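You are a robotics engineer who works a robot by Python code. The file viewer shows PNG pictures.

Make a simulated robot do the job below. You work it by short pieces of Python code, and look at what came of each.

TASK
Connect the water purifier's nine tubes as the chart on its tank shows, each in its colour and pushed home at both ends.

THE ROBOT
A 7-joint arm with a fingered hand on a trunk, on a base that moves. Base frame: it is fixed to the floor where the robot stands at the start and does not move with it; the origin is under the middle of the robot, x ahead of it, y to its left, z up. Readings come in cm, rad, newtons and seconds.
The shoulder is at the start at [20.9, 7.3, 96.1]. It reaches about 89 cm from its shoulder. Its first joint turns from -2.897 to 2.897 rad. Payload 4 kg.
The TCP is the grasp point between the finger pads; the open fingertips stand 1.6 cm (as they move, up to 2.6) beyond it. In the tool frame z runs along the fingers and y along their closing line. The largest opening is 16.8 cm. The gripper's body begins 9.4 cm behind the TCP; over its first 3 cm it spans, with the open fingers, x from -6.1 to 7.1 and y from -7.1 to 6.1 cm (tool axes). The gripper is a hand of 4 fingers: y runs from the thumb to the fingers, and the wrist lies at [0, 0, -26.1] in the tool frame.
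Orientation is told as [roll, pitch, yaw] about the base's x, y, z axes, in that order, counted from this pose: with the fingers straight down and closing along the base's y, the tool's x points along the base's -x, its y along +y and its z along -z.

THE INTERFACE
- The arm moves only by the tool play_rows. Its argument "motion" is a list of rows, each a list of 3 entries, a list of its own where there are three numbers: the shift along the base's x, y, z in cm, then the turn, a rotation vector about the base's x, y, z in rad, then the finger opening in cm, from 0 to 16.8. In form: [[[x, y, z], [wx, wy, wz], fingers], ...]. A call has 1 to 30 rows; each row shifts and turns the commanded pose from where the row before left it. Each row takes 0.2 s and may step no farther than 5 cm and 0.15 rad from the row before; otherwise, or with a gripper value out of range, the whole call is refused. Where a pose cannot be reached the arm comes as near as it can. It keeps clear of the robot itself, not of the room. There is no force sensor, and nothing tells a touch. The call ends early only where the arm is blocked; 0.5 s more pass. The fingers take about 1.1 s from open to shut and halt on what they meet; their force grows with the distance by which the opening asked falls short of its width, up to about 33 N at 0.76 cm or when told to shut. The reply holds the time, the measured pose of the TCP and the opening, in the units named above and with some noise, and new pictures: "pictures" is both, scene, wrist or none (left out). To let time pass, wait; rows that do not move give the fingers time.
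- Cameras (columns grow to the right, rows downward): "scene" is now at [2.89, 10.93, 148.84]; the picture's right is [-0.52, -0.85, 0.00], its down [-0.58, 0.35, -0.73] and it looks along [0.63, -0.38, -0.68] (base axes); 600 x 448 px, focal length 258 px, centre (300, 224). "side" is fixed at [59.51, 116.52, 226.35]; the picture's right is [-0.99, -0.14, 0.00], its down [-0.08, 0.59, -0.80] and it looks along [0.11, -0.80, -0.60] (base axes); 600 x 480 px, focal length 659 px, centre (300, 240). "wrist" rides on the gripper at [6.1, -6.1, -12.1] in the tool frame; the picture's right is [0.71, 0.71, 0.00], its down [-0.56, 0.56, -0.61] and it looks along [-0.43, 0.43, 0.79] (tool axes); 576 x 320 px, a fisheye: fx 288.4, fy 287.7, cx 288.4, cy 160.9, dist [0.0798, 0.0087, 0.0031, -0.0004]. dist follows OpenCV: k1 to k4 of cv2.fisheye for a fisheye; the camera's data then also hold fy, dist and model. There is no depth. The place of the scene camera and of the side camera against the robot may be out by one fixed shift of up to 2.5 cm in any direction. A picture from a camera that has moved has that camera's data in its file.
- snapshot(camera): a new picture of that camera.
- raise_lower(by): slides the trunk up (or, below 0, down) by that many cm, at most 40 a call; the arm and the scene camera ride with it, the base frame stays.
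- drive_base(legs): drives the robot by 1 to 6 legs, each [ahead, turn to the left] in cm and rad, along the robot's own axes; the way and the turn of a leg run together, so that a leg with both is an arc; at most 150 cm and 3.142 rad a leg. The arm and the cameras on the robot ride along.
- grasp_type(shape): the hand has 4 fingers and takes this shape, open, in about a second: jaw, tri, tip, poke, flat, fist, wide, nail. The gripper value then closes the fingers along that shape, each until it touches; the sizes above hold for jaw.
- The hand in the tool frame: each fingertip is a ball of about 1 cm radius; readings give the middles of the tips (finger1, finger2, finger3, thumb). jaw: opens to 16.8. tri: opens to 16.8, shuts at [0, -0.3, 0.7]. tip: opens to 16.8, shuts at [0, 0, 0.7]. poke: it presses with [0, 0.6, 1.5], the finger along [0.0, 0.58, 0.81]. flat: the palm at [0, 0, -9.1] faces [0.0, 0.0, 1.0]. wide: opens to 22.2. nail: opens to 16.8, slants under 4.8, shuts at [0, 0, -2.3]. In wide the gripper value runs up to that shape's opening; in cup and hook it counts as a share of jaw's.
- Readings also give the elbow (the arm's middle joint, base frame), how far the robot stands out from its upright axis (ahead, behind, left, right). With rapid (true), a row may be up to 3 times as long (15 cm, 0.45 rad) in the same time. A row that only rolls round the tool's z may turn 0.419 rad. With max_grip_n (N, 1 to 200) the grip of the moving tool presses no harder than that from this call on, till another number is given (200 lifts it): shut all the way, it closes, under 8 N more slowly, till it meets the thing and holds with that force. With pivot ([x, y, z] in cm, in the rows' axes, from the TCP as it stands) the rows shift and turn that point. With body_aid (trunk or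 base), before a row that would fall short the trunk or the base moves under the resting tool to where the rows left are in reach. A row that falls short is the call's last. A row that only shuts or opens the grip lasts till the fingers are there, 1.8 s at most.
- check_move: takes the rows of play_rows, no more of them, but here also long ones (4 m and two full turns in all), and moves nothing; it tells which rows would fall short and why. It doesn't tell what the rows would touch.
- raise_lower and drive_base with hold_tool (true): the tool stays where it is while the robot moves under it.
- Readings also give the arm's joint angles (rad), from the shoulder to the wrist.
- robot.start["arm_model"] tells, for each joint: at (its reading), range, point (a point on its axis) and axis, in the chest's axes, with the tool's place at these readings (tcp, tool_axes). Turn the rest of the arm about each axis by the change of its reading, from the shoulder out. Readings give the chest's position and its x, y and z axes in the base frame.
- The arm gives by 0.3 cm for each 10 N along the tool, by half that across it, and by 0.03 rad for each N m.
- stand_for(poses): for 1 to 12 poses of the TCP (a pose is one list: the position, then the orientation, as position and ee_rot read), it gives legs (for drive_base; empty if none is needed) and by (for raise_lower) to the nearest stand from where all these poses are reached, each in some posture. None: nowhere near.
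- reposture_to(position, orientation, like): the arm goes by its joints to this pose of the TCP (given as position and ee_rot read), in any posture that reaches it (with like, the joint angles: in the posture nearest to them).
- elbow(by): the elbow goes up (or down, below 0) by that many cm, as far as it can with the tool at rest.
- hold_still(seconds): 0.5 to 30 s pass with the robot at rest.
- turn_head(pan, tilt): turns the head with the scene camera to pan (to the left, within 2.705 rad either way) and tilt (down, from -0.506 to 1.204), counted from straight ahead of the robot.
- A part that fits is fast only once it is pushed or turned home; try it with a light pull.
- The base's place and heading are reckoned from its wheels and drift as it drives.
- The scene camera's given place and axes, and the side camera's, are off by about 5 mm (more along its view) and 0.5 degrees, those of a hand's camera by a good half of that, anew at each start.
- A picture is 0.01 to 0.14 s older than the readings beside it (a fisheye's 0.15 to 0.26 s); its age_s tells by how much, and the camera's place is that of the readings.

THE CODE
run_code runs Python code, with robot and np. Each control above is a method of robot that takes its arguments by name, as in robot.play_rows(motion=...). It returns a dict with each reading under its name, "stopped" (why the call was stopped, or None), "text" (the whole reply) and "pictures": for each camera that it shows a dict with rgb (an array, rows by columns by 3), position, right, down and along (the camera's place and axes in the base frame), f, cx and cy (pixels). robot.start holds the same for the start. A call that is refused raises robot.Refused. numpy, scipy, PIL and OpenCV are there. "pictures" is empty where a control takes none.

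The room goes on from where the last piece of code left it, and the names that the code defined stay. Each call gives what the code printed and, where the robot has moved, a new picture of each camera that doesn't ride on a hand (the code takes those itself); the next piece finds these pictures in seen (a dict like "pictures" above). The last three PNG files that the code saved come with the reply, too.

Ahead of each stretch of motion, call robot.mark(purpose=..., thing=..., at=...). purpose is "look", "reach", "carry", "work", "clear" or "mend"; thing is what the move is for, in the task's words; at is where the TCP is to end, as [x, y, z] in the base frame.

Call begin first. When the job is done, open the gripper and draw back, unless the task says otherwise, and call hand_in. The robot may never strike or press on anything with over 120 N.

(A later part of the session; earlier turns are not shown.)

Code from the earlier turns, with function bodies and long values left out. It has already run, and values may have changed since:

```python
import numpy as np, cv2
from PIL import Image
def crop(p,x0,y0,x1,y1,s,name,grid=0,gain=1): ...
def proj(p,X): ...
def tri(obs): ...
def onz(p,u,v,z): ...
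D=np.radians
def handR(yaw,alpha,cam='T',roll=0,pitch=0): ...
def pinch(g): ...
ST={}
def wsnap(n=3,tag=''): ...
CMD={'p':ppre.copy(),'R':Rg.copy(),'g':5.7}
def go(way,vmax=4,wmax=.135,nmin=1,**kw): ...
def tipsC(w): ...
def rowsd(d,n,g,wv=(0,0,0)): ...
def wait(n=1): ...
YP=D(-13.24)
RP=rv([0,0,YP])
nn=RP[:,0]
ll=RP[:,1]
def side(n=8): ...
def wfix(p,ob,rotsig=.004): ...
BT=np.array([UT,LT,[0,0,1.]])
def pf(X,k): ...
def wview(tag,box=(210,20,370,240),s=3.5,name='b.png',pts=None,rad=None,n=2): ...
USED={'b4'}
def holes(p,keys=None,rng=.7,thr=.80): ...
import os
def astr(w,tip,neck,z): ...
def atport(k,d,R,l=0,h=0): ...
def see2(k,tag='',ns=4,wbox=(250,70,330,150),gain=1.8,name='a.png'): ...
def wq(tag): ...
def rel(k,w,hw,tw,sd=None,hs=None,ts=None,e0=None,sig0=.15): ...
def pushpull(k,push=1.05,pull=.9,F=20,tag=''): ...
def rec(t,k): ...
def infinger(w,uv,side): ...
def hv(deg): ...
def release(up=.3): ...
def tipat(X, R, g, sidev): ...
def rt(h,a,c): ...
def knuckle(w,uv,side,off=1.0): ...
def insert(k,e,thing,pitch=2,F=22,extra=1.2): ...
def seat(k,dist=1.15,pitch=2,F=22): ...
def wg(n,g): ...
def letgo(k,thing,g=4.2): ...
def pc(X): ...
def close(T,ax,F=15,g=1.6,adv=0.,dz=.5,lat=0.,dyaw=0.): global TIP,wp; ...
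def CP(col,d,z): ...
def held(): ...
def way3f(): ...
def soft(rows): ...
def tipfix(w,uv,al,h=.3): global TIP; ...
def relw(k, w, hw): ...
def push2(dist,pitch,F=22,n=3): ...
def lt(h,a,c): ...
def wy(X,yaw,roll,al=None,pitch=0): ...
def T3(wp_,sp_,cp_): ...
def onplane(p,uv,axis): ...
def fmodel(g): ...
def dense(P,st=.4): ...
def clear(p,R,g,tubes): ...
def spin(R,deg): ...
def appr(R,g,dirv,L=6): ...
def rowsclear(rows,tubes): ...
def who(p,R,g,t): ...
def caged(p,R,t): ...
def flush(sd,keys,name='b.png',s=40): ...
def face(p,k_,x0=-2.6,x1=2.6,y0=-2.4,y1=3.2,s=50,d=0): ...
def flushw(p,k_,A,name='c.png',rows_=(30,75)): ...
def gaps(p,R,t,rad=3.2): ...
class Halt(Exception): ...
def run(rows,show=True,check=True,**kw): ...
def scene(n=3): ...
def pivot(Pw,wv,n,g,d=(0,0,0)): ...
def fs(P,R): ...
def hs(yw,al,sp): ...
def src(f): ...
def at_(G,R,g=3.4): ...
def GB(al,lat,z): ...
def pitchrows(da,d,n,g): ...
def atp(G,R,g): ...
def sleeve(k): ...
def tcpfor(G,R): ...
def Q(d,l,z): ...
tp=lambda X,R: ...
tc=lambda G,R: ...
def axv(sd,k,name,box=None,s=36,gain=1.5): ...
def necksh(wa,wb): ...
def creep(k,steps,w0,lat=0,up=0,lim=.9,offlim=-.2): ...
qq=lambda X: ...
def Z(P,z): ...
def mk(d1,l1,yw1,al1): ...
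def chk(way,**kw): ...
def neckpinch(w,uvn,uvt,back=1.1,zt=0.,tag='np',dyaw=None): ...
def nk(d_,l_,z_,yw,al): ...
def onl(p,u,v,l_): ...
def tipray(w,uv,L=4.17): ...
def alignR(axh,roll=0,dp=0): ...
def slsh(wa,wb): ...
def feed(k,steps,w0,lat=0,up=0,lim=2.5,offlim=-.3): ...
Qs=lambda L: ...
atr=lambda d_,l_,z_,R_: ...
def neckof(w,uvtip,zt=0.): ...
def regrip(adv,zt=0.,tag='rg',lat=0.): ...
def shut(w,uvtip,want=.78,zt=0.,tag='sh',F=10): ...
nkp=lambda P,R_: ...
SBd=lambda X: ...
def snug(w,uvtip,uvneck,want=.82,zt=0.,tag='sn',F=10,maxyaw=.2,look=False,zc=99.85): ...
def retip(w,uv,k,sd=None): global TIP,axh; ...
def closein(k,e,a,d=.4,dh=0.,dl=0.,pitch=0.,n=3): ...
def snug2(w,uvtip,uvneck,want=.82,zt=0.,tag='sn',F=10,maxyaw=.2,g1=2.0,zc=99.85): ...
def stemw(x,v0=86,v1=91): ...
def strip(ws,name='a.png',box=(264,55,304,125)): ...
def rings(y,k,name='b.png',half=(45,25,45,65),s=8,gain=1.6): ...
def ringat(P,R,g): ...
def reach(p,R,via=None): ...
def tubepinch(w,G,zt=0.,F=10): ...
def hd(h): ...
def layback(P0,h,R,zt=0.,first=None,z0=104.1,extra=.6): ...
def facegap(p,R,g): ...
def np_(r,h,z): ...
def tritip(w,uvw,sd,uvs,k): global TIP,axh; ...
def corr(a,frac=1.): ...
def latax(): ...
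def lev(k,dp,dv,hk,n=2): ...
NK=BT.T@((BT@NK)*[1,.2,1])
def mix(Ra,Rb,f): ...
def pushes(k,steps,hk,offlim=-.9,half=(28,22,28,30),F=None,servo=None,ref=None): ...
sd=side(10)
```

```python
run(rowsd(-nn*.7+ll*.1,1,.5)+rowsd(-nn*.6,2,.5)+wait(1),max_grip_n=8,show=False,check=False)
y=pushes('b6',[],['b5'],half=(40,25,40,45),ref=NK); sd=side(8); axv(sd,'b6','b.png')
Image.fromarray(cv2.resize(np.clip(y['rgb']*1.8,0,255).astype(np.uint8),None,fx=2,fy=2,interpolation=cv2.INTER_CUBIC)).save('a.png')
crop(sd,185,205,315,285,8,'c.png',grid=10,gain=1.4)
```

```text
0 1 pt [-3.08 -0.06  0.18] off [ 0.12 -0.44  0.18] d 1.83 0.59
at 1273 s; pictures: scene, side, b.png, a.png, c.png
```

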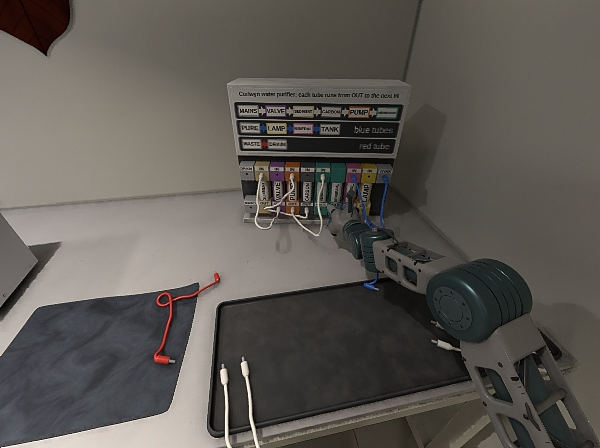

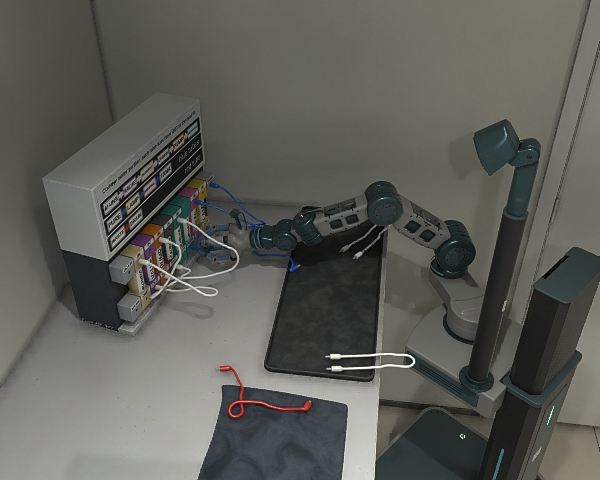

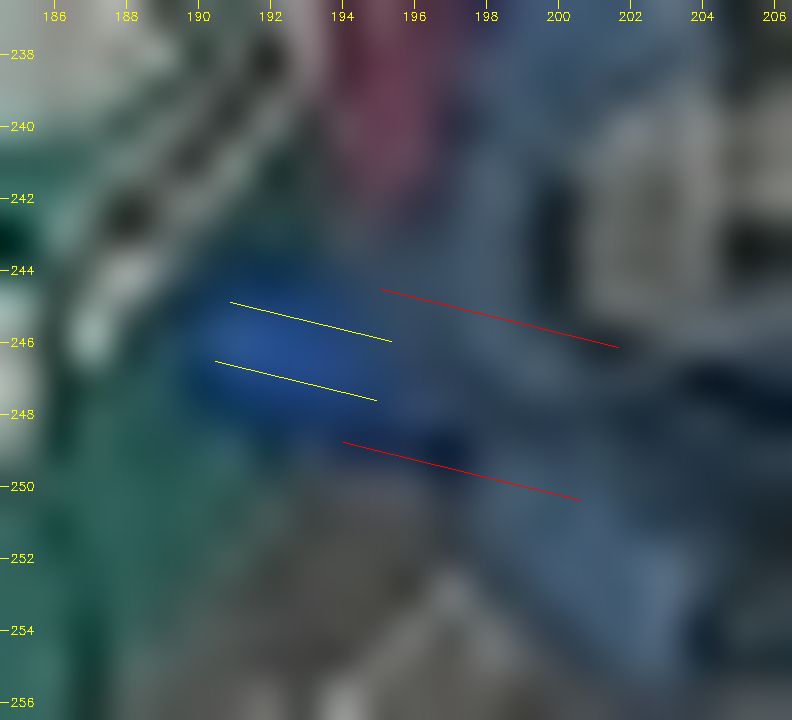

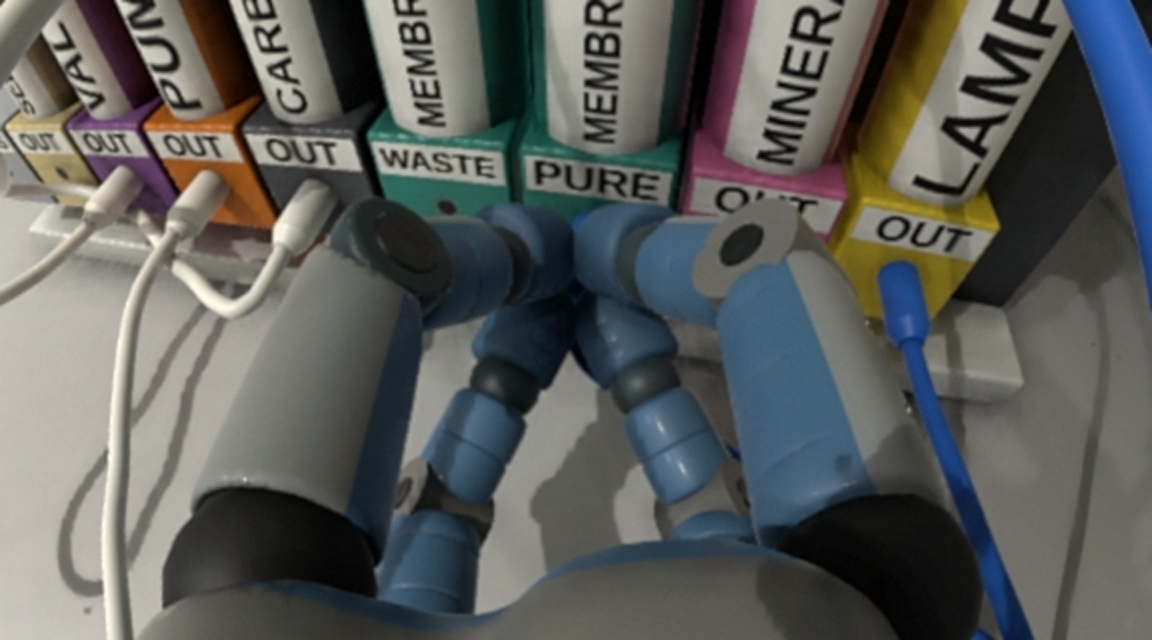

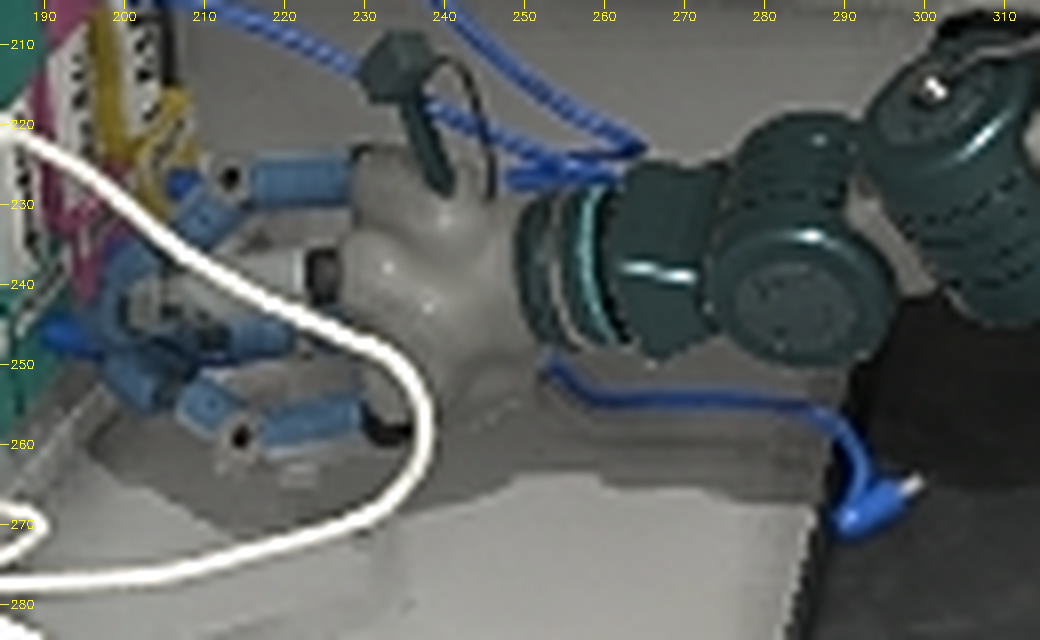

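```python
USED.add('b6')
robot.mark(purpose='clear',thing='blue tube at PURE',at=[float(x) for x in Q(25,-15,112)])
R0=CMD['R']; p0_=CMD['p'].copy()
run(rowsd(np.array([0,0,.3]),1,2.6),show=False,check=False)
R1=handR(YP+D(11),D(25)); R2=handR(YP+D(20),D(40))
way=[(p0_+[0,0,2.6]-nn*1.2+ll*.3,R0,2.8),(Q(12,-15,110.5),R1,2.8),(Q(28,-17,109),R2,3.0)]
go(way,vmax=2.5,wmax=.1)
w=wsnap(2,'o1'); Image.fromarray(cv2.resize(np.clip(w['rgb']*1.8,0,255).astype(np.uint8),None,fx=2,fy=2,interpolation=cv2.INTER_CUBIC)).save('a.png')
sd=side(8); crop(sd,185,205,315,285,8,'c.png',grid=10,gain=1.4); flush(sd,['b6','b7','b8'],'b.png')
```

```text
t 1276.8 p [82.19, -30.67, 108.65] e [-0.701, 0.575, 2.25] g 2.91 q [0.829, -1.756, 0.162, 1.885, 0.141, 0.225, 2.436] chest [22.12, -21.4, 110.0]
at 1277 s; pictures: scene, side, a.png, c.png, b.png
```

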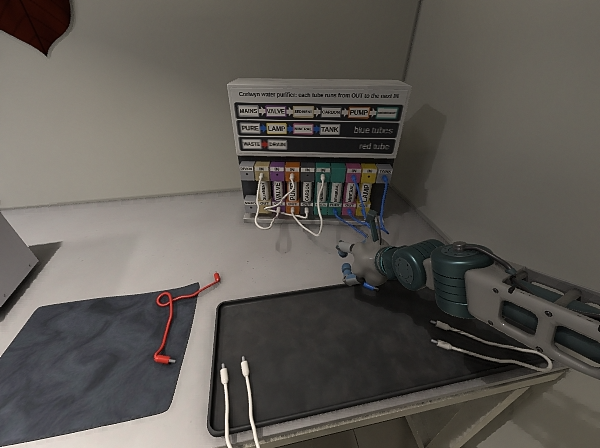

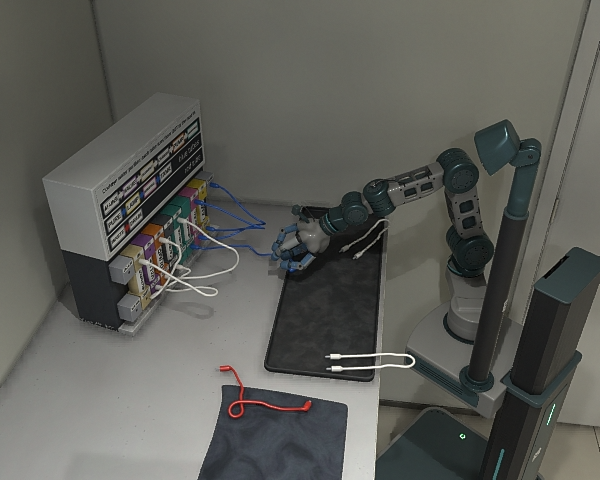

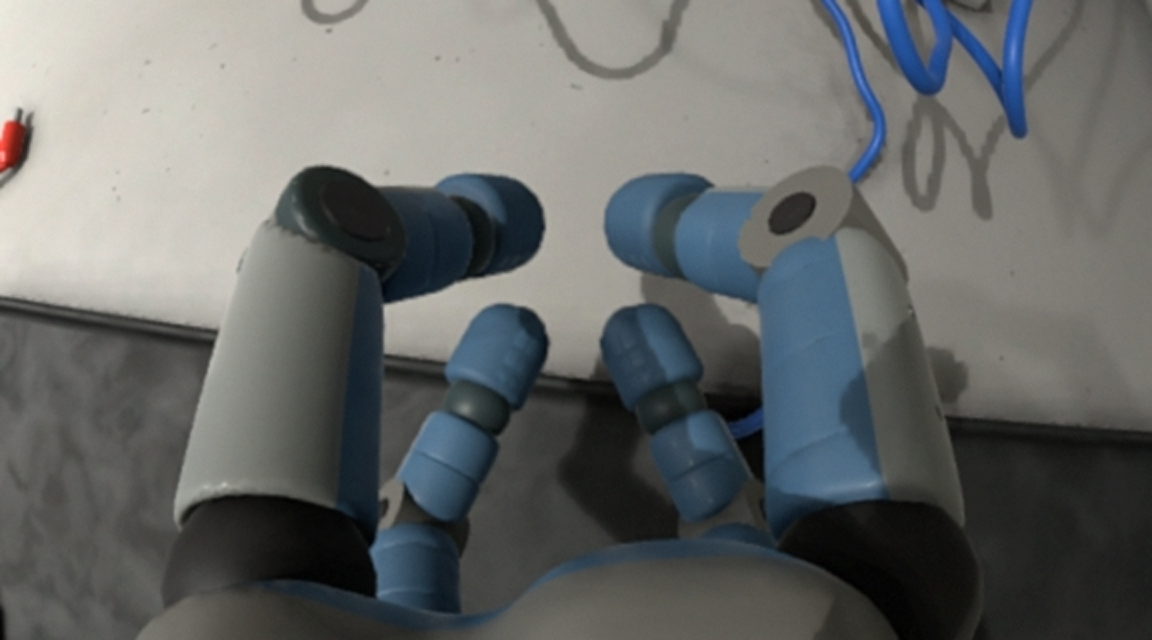

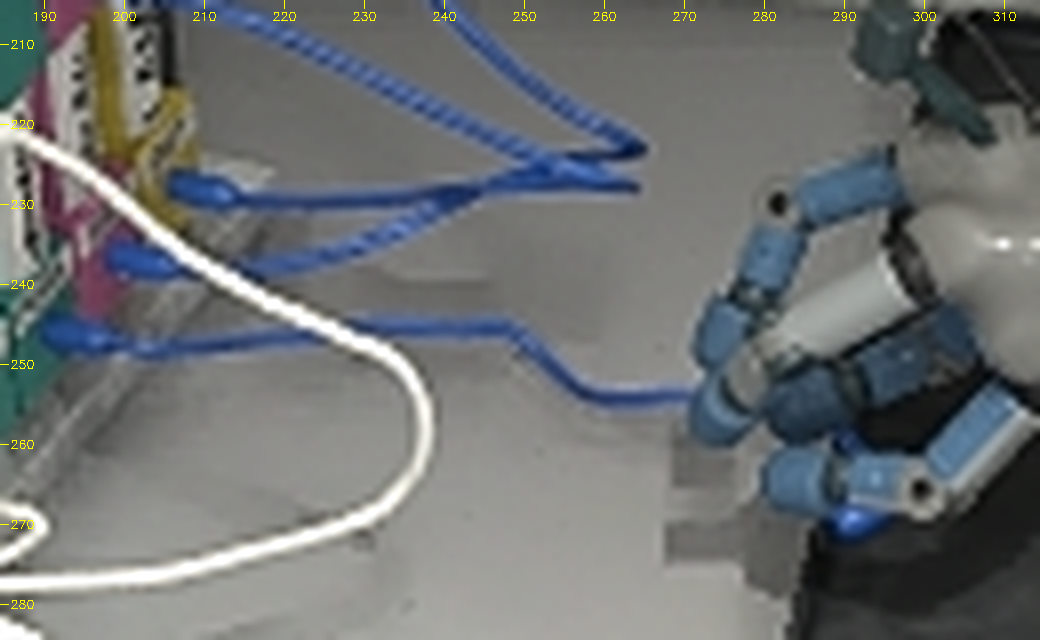

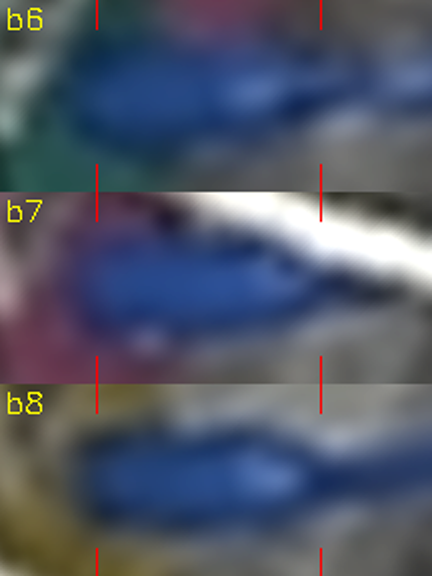

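```python
for uv in [(230,245.5),(248,245.7),(258,253.5),(265,254.3),(275,254.5),(287,256),(292,262),(289.5,270.5),(299,265)]: print(uv,onz(sd,*uv,99.45).round(1),onz(sd,*uv,100.3).round(1),qq(onz(sd,*uv,99.45)).round(1))
for uv in [(410,0),(425,25),(434,50),(440,65),(437,78),(428,89),(380,208),(367,215)]: print(uv,onz(w,*uv,99.45).round(1),onz(w,*uv,101).round(1))
for a_,b_ in (((440,65),(258,253.5)),((434,50),(253,250)),((428,89),(265,254.3))): print(tri([(w,*a_),(sd,*b_)]))
print(onz(w,280,187,100.3),onz(w,280,187,99.1))
```

```text
(230, 245.5) [100.8 -44.9  99.5] [100.6 -43.8 100.3] [[  6.7 -27.1  99.4]]
(248, 245.7) [ 95.2 -45.5  99.4] [ 94.9 -44.4 100.3] [[ 12.1 -29.   99.4]]
(258, 253.5) [ 91.4 -42.   99.4] [ 91.1 -40.9 100.3] [[ 16.6 -26.5  99.4]]
(265, 254.3) [ 89.1 -41.8  99.5] [ 88.9 -40.8 100.3] [[ 18.8 -26.9  99.4]]
(275, 254.5) [ 86.  -42.1  99.4] [ 85.9 -41.1 100.3] [[ 21.7 -27.9  99.4]]
(287, 256) [ 82.3 -41.9  99.4] [ 82.1 -40.8 100.3] [[ 25.5 -28.5  99.4]]
(292, 262) [ 80.3 -39.1  99.4] [ 80.2 -38.1 100.3] [[ 28.  -26.3  99.4]]
(289.5, 270.5) [ 80.5 -35.   99.4] [ 80.4 -34.  100.3] [[ 28.8 -22.2  99.4]]
(299, 265) [ 78.  -38.   99.5] [ 77.9 -36.9 100.3] [[ 30.5 -25.7  99.4]]
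(410, 0) [103.1 -42.   99.4] [101.5 -41.3 101. ]
(425, 25) [ 99.8 -43.4  99.4] [ 98.4 -42.6 101. ]
(434, 50) [ 96.7 -44.2  99.4] [ 95.5 -43.3 101. ]
(440, 65) [ 95.  -44.7  99.4] [ 93.9 -43.8 101. ]
(437, 78) [ 93.4 -44.2  99.4] [ 92.4 -43.3 101. ]
(428, 89) [ 92.  -43.1  99.4] [ 91.1 -42.3 101. ]
(380, 208) [ 80.2 -38.6  99.4] [ 80.1 -38.1 101. ]
(367, 215) [ 79.6 -37.5  99.4] [ 79.5 -37.  101. ]
(array([ 92.44, -42.77, 100.46]), [1.68, 1.68])
(array([ 93.46, -41.84, 101.94]), [1.17, 1.17])
(array([ 89.97, -41.76, 100.57]), [1.25, 1.25])
[ 81.07 -30.09 100.3 ] [ 81.21 -30.04  99.1 ]
at 1277 s; pictures: none, as the robot has not moved
```

```python
robot.mark(purpose='reach',thing='blue tube, loose end',at=[86.5,-41.3,103.])
R=handR(D(2),D(44)); offs=w['pt']-CMD['p']; offs[2]=0; print(offs)
go([(at_(np.array([83.5,-37,105.])-offs,R),R,3.4),(at_(np.array([86.3,-41.3,102.8])-offs,R),R,3.4)],vmax=2.2,wmax=.1,show=False); run(wait(1),show=False)
w=wview('o2',box=(190,20,400,270),s=3.5); print(tipsC(w).round(2))
sd=side(8); crop(sd,225,215,315,285,11,'a.png',grid=5,gain=1.4)
```

```text
[-0.45 -0.48  0.  ]
[[ 88.99 -43.13 105.46]
 [ 86.45 -43.25 102.8 ]
 [ 86.31 -39.56 102.82]
 [ 88.8  -39.54 105.42]]
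at 1279 s; pictures: scene, side, b.png, a.png
```

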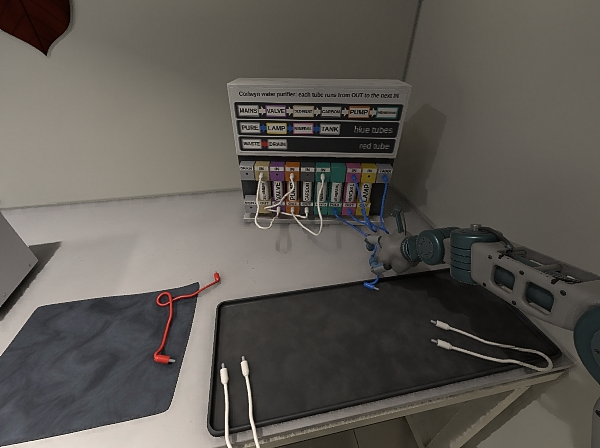

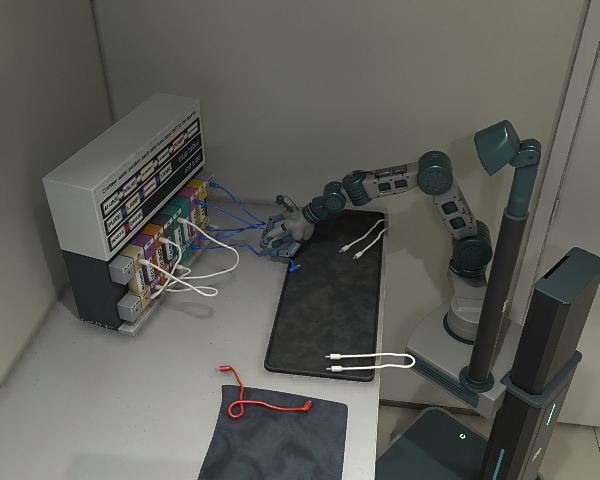

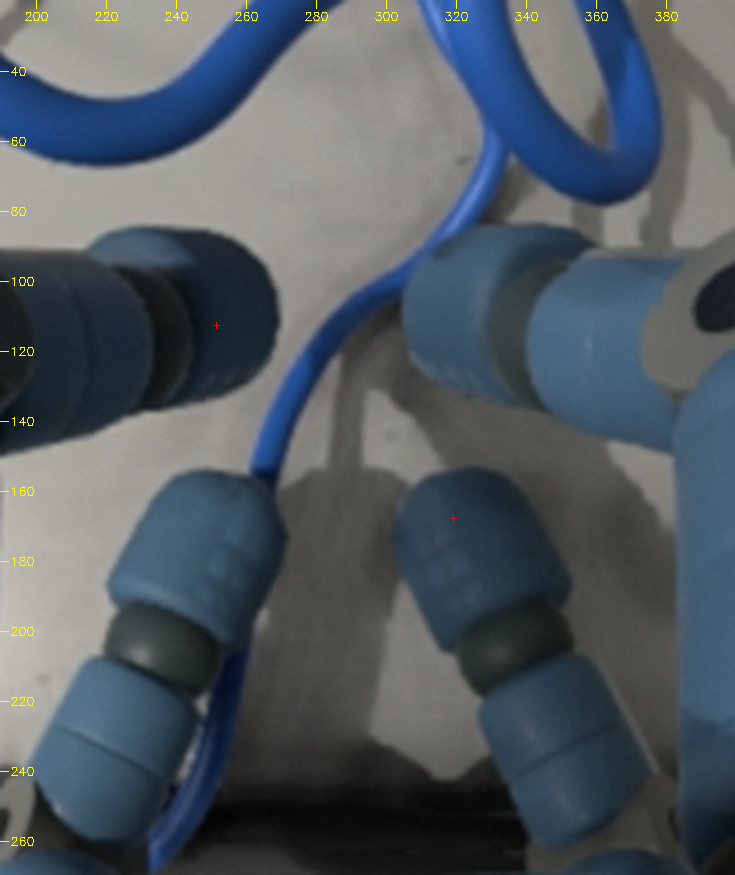

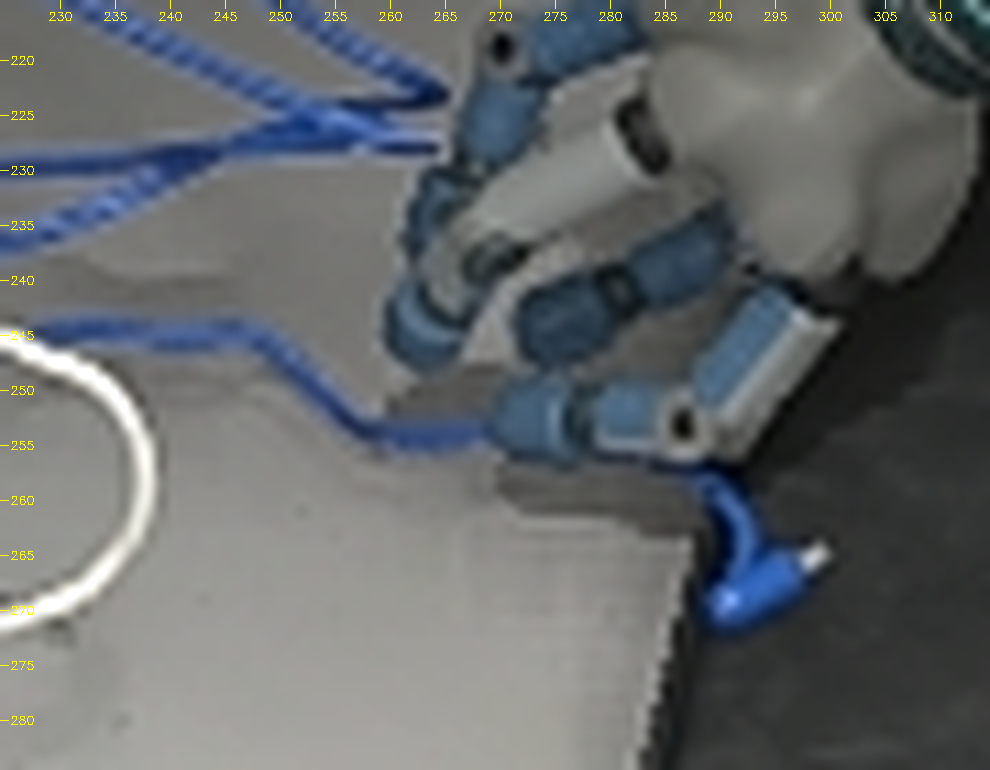

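```python
def match(w,uv,sd,curve_,zs=np.arange(99.2,108,.05)):
    C=dense(np.array(curve_,float),.1); best=None
    for z in zs:
        X=onz(w,*uv,z); e=np.linalg.norm(C-proj(sd,X),axis=1).min()
        if best is None or e<best[0]: best=(e,X)
    return best[1],round(best[0],2)
cv_=[(230,244.8),(247,245),(252,249),(257,253.3),(262,254.3),(269,254),(280,255),(288,257),(292,263)]
for uv in [(330,65),(305,98),(283,117),(270,140),(264.5,155),(257,210),(250,240)]: print(uv,match(w,uv,sd,cv_))
```

```text
(330, 65) (array([ 94.46, -44.33,  99.85]), np.float64(0.03))
(305, 98) (array([ 92.  , -42.56,  99.2 ]), np.float64(0.05))
(283, 117) (array([ 90.23, -41.02, 100.  ]), np.float64(0.06))
(270, 140) (array([ 88.4 , -40.25, 100.8 ]), np.float64(0.01))
(264.5, 155) (array([ 87.34, -39.96, 101.15]), np.float64(0.03))
(257, 210) (array([ 83.86, -39.65, 101.3 ]), np.float64(0.03))
(250, 240) (array([ 81.97, -39.27, 101.2 ]), np.float64(0.07))
at 1279 s; pictures: none, as the robot has not moved
```

```python
offs=w['pt']-CMD['p']; offs[2]=0
G=np.array([86.4,-39.85,101.2]); R=handR(D(-5),D(44))
go([(at_(Z(G-offs,102.6),R),R,3.4),(at_(Z(G-offs,101.35),R),R,3.4)],vmax=1.3,wmax=.1,show=False)
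p2=at_(Z(G-offs,101.3),R,.5); d=p2-CMD['p']
run(rowsd(d*.6,1,2.0)+rowsd(d*.4,1,.5)+wg(3,.5),max_grip_n=10,show=False,check=False); held()
robot.mark(purpose='carry',thing='blue tube: lay the loose plug out straight',at=[96.,-33.,107.])
R1=handR(D(-10),D(43)); R2=handR(D(-20),D(42))
go([(at_(np.array([86.2,-37.5,105.])-offs,R,.5),R,.5),(at_(np.array([88,-34.5,107.6])-offs,R1,.5),R1,.5),(at_(np.array([95,-33,107.3])-offs,R2,.5),R2,.5)],vmax=1.6,wmax=.07,show=False); run(wait(2),show=False); held()
w=wsnap(2,'o3'); Image.fromarray(cv2.resize(np.clip(w['rgb']*1.6,0,255).astype(np.uint8),None,fx=2,fy=2,interpolation=cv2.INTER_CUBIC)).save('b.png')
sd=side(8); crop(sd,190,205,300,295,10,'a.png',grid=10,gain=1.4); sc=scene(4); crop(sc,295,195,415,295,8,'c.png',grid=10,gain=1.5)
```

```text
t 1281.7 d 1.98 g 0.89
t 1285.1 d 1.87 g 0.91
at 1285 s; pictures: scene, side, b.png, a.png, c.png
```

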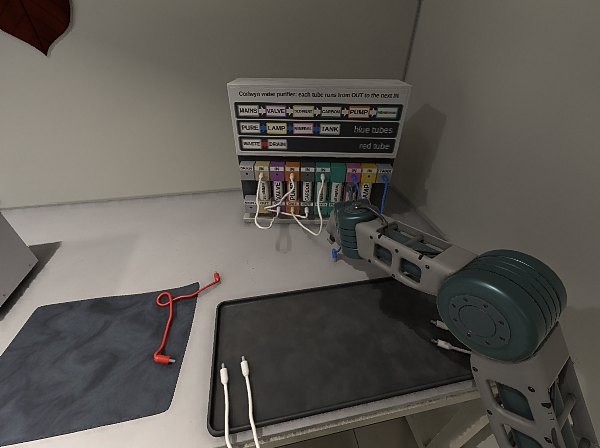

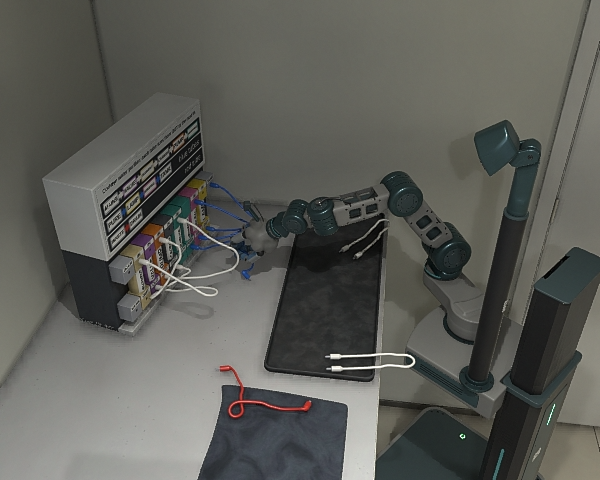

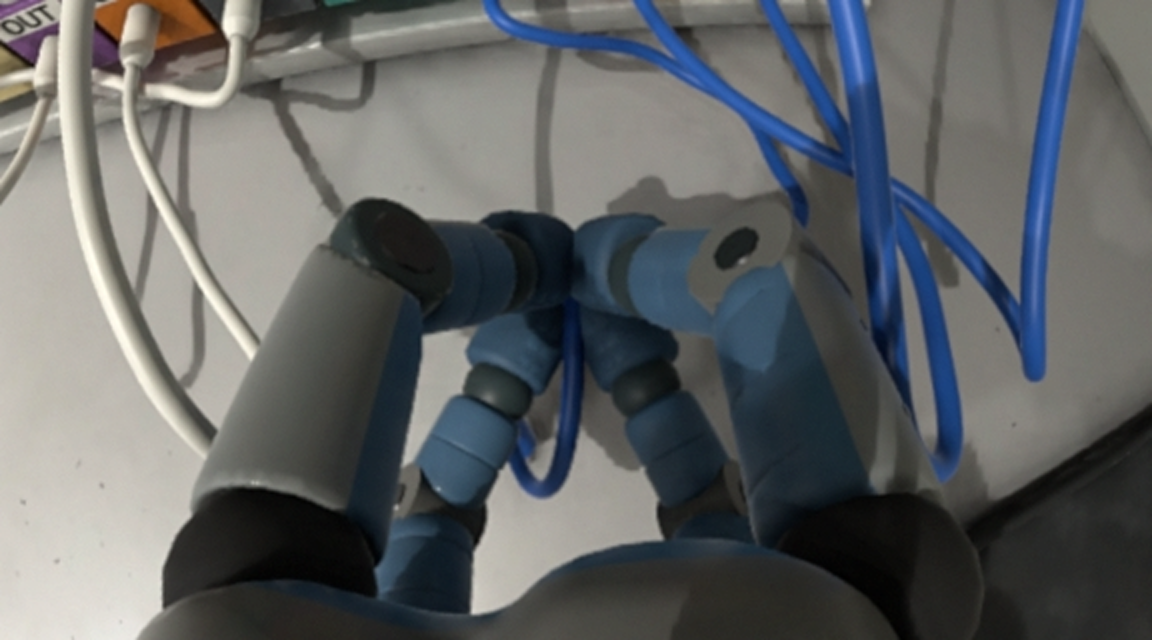

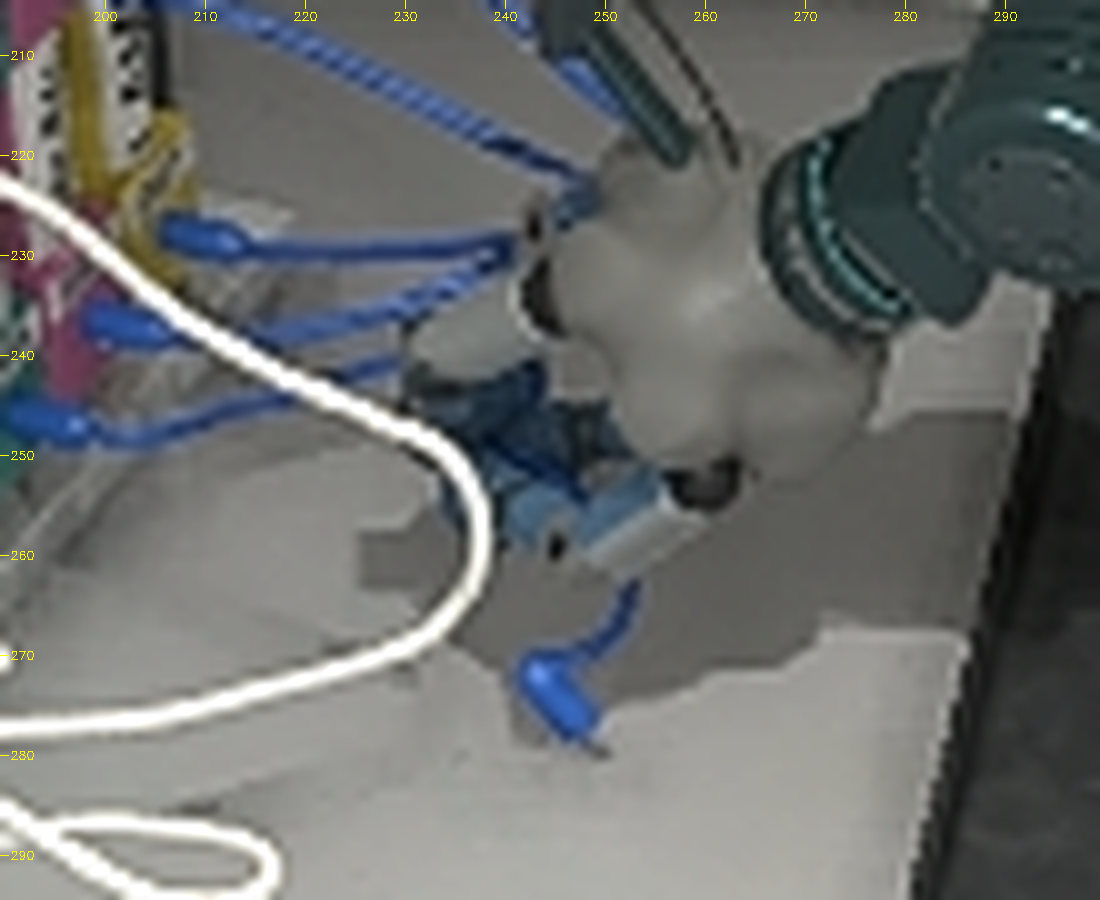

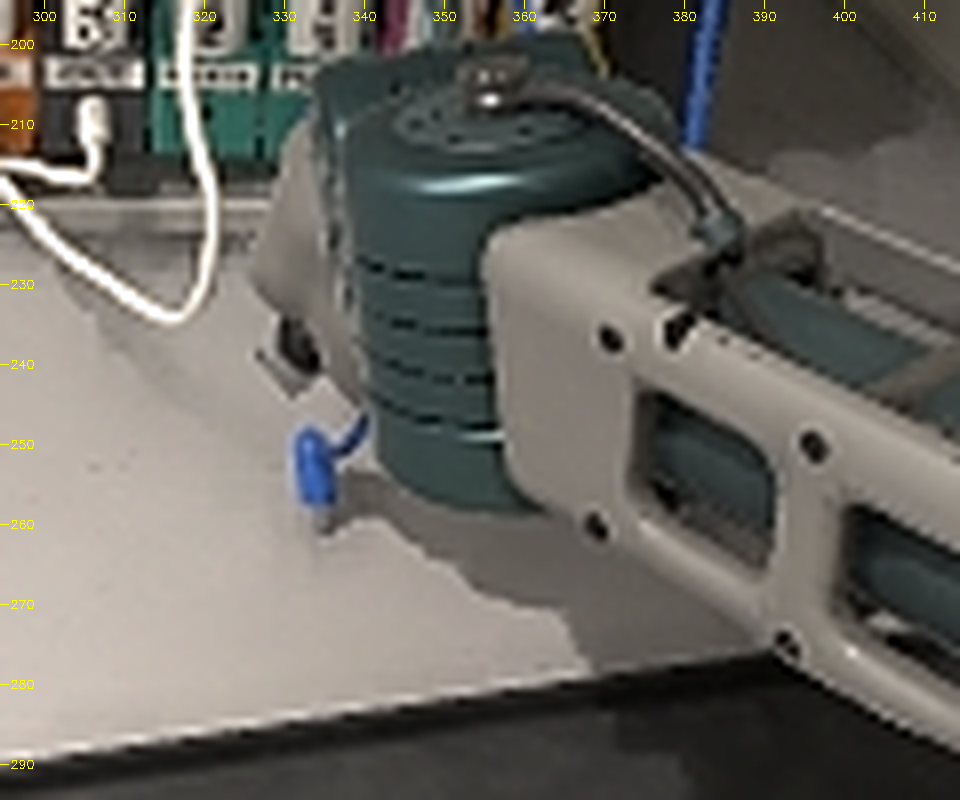

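```python
Nn,r1=tri([(sd,243.2,270.5),(sc,333,248.8)]); Tt,r2=tri([(sd,250,279.7),(sc,335.2,261)]); H1,r3=tri([(sd,251,267.5),(sc,338,250)])
print(Nn,r1,Tt,r2,H1,r3,np.linalg.norm(Nn-Tt)); print(onz(sd,250,279.7,99.4),onz(sc,335.2,261,99.4)); print(tipsC(w)[1:3].mean(0))
print(match(w,(271,246),sd,[(253,262),(251,267.5),(247,270),(243,270.5)]),match(w,(258,230),sd,[(253,262),(251,267.5),(247,270),(243,270.5)]))
```

```text
[ 93.35 -29.26 102.7 ] [0.03, 0.03] [ 91.59 -29.71  99.06] [0.02, 0.02] [ 91.21 -29.99 103.7 ] [0.17, 0.17] 4.066965201373932
[ 91.49 -29.29  99.4 ] [ 91.28 -29.59  99.4 ]
[ 95.14 -32.87 107.13]
(array([ 90.64, -30.26, 105.05]), np.float64(0.03)) (array([ 91.77, -29.63, 103.15]), np.float64(0.06))
at 1285 s; pictures: none, as the robot has not moved
```

```python
R=CMD['R']; P0=CMD['p'].copy()
def rel_(dx,dy,dz): return (P0+[dx,dy,dz],R,.5)
go([rel_(-.6,1.2,1.2),rel_(-.2,2.6,1.7)],vmax=1.2,show=False); run(wait(2),show=False)
sd=side(4); sc=scene(4); crop(sd,215,245,285,300,9,'a.png',grid=10,gain=1.4)
go([rel_(-.3,2.5,.7),rel_(-.9,2.0,.3),rel_(-1.8,1.2,-.5),rel_(-2.8,.2,-2.0),rel_(-3.2,-.3,-3.3)],vmax=1.0,show=False); run(wait(1),show=False); held()
sd=side(8); crop(sd,205,225,300,300,10,'b.png',grid=10,gain=1.4); sc=scene(4); crop(sc,295,215,385,295,9,'c.png',grid=10,gain=1.5)
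```

```text
t 1289.7 d 1.87 g 0.91
at 1290 s; pictures: scene, side, a.png, b.png, c.png
```

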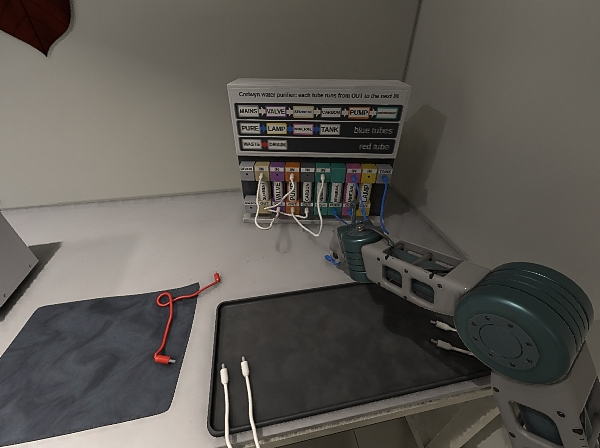

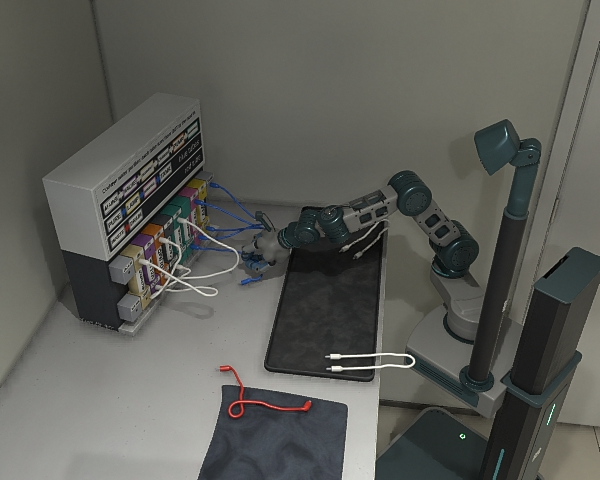

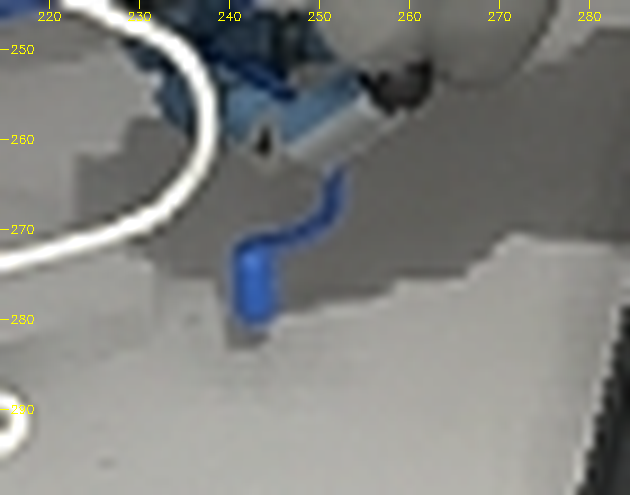

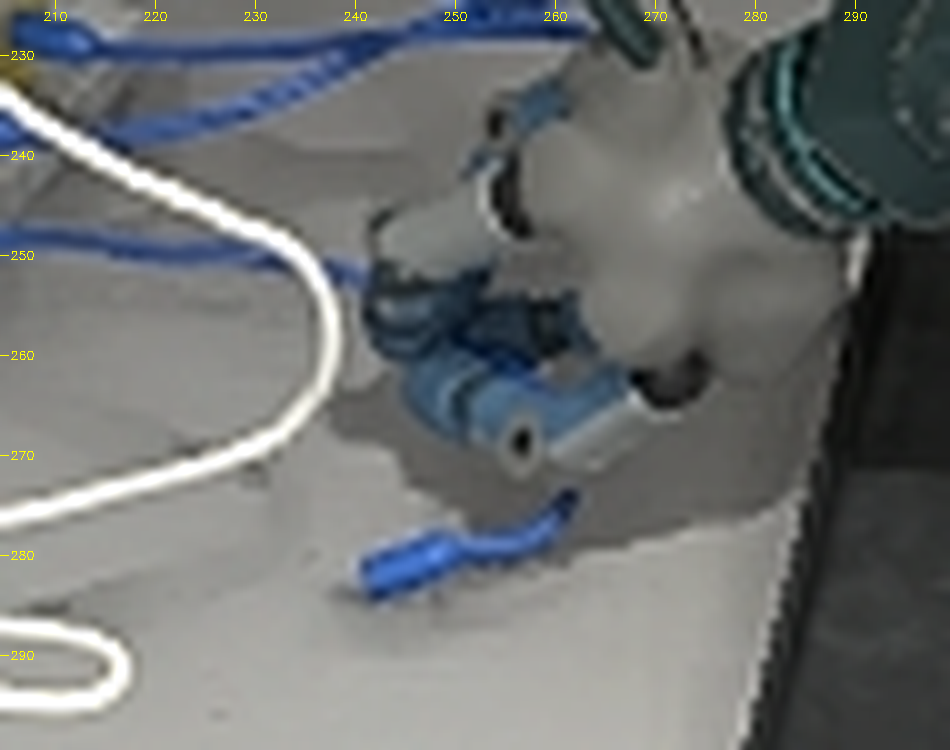

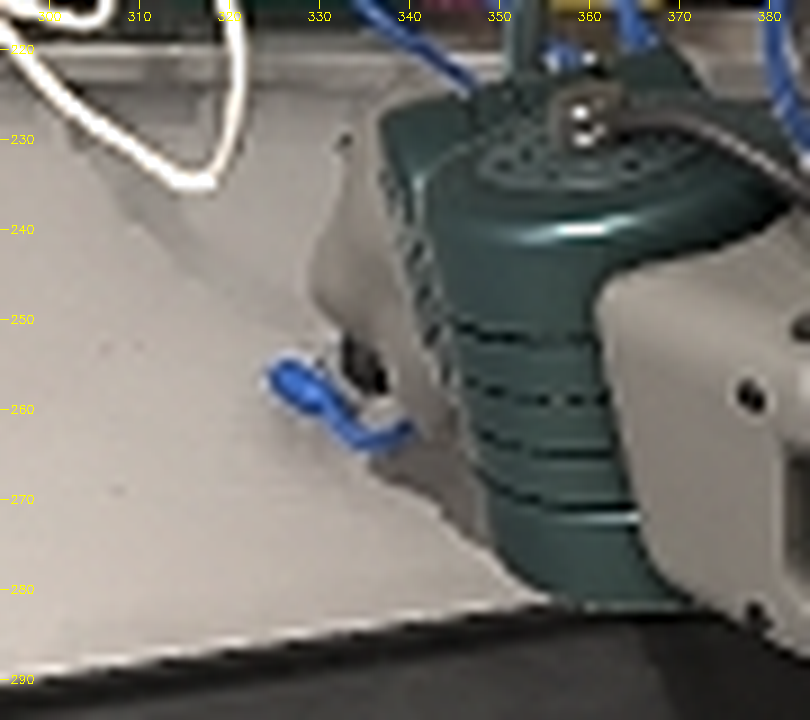

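```python
print(tri([(sd,250.5,279),(sc,331,260.5)]),tri([(sd,259.5,277.5),(sc,336,263.8)]),onz(sd,238.5,283.5,99.4))
R=CMD['R']; P0=CMD['p'].copy(); z0=(CMD['p']+R@pinch(.5))[2]; print(z0)
go([rel_(.1,-.7,-1.6),rel_(.5,-2.0,100.0-z0)],vmax=1.0,show=False); run(wait(1),show=False)
sd=side(6); crop(sd,205,225,300,300,10,'a.png',grid=10,gain=1.4); sc=scene(4); crop(sc,295,215,385,295,9,'c.png',grid=10,gain=1.5)
w=wsnap(2,'o4'); Image.fromarray(cv2.resize(np.clip(w['rgb']*1.6,0,255).astype(np.uint8),None,fx=2,fy=2,interpolation=cv2.INTER_CUBIC)).save('b.png')
```

```text
(array([ 91.  , -28.13, 100.49]), [0.17, 0.17]) (array([ 88.53, -28.79, 101.05]), [0.06, 0.06]) [ 94.51 -27.16  99.4 ]
104.0
at 1291 s; pictures: scene, side, a.png, c.png, b.png
```

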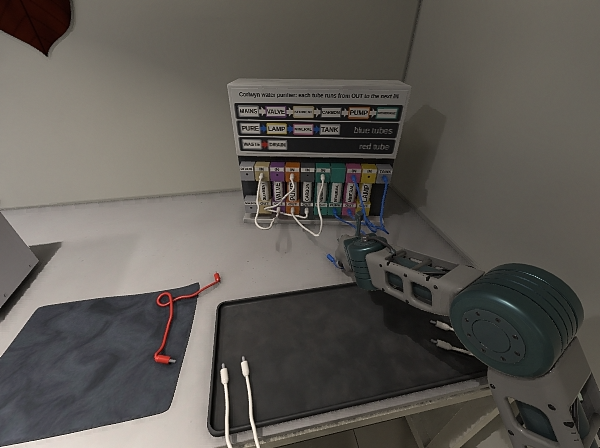

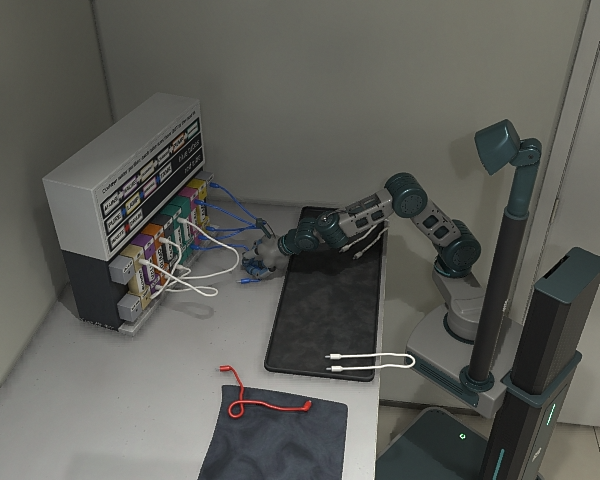

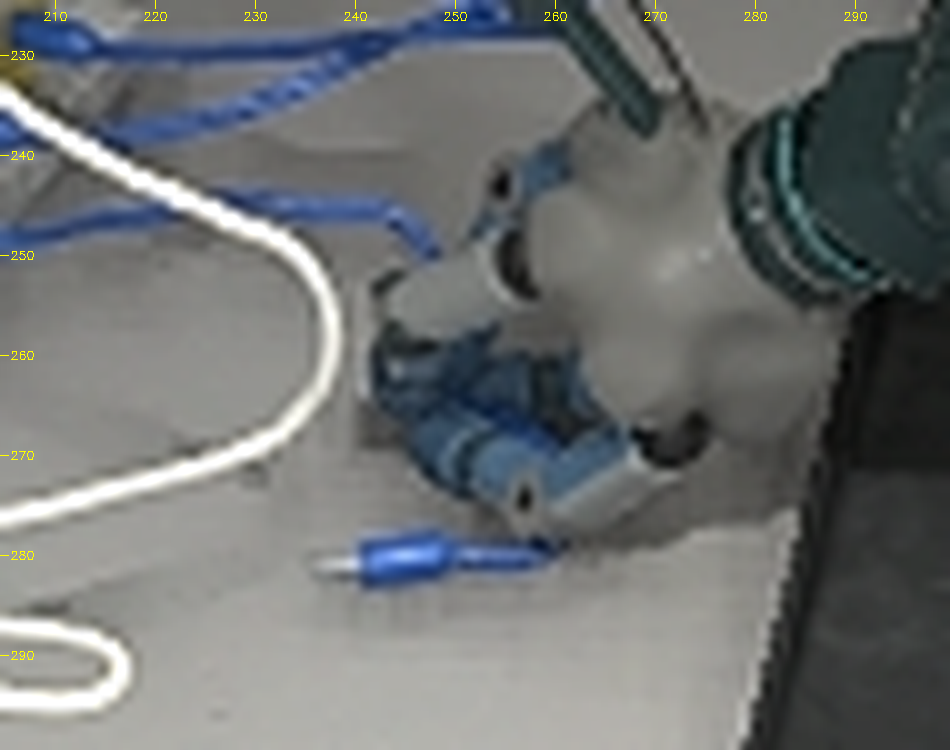

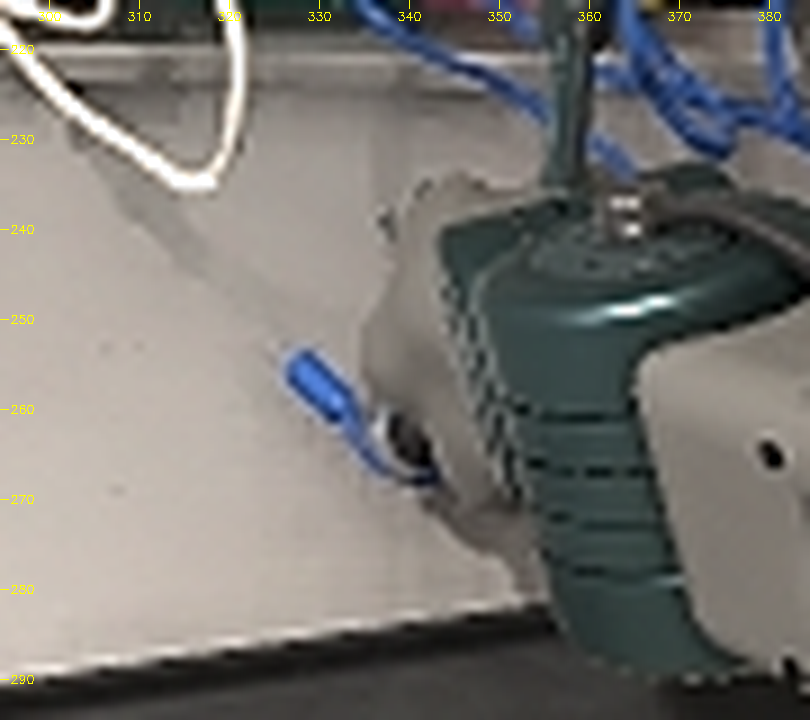

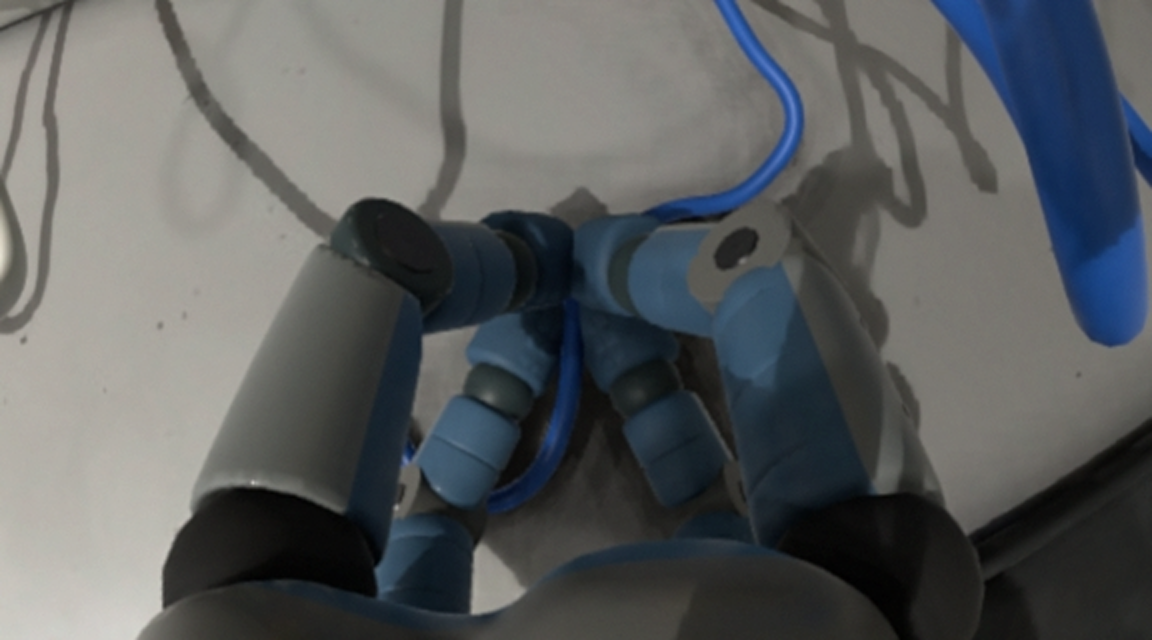

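```python
R=CMD['R']; P0=CMD['p']+R@pinch(.5)
run(rowsd(at_(Z(P0,100.25),R,2.8)-CMD['p'],2,2.8)+rowsd([0,0,1.0],1,2.8)+rowsd([0,0,1.0],1,2.8),show=False,check=False)
sd=side(6); crop(sd,205,225,300,300,10,'a.png',grid=10,gain=1.4); sc=scene(4); crop(sc,295,215,385,295,9,'c.png',grid=10,gain=1.5)
```

```text
at 1293 s; pictures: scene, side, a.png, c.png
```

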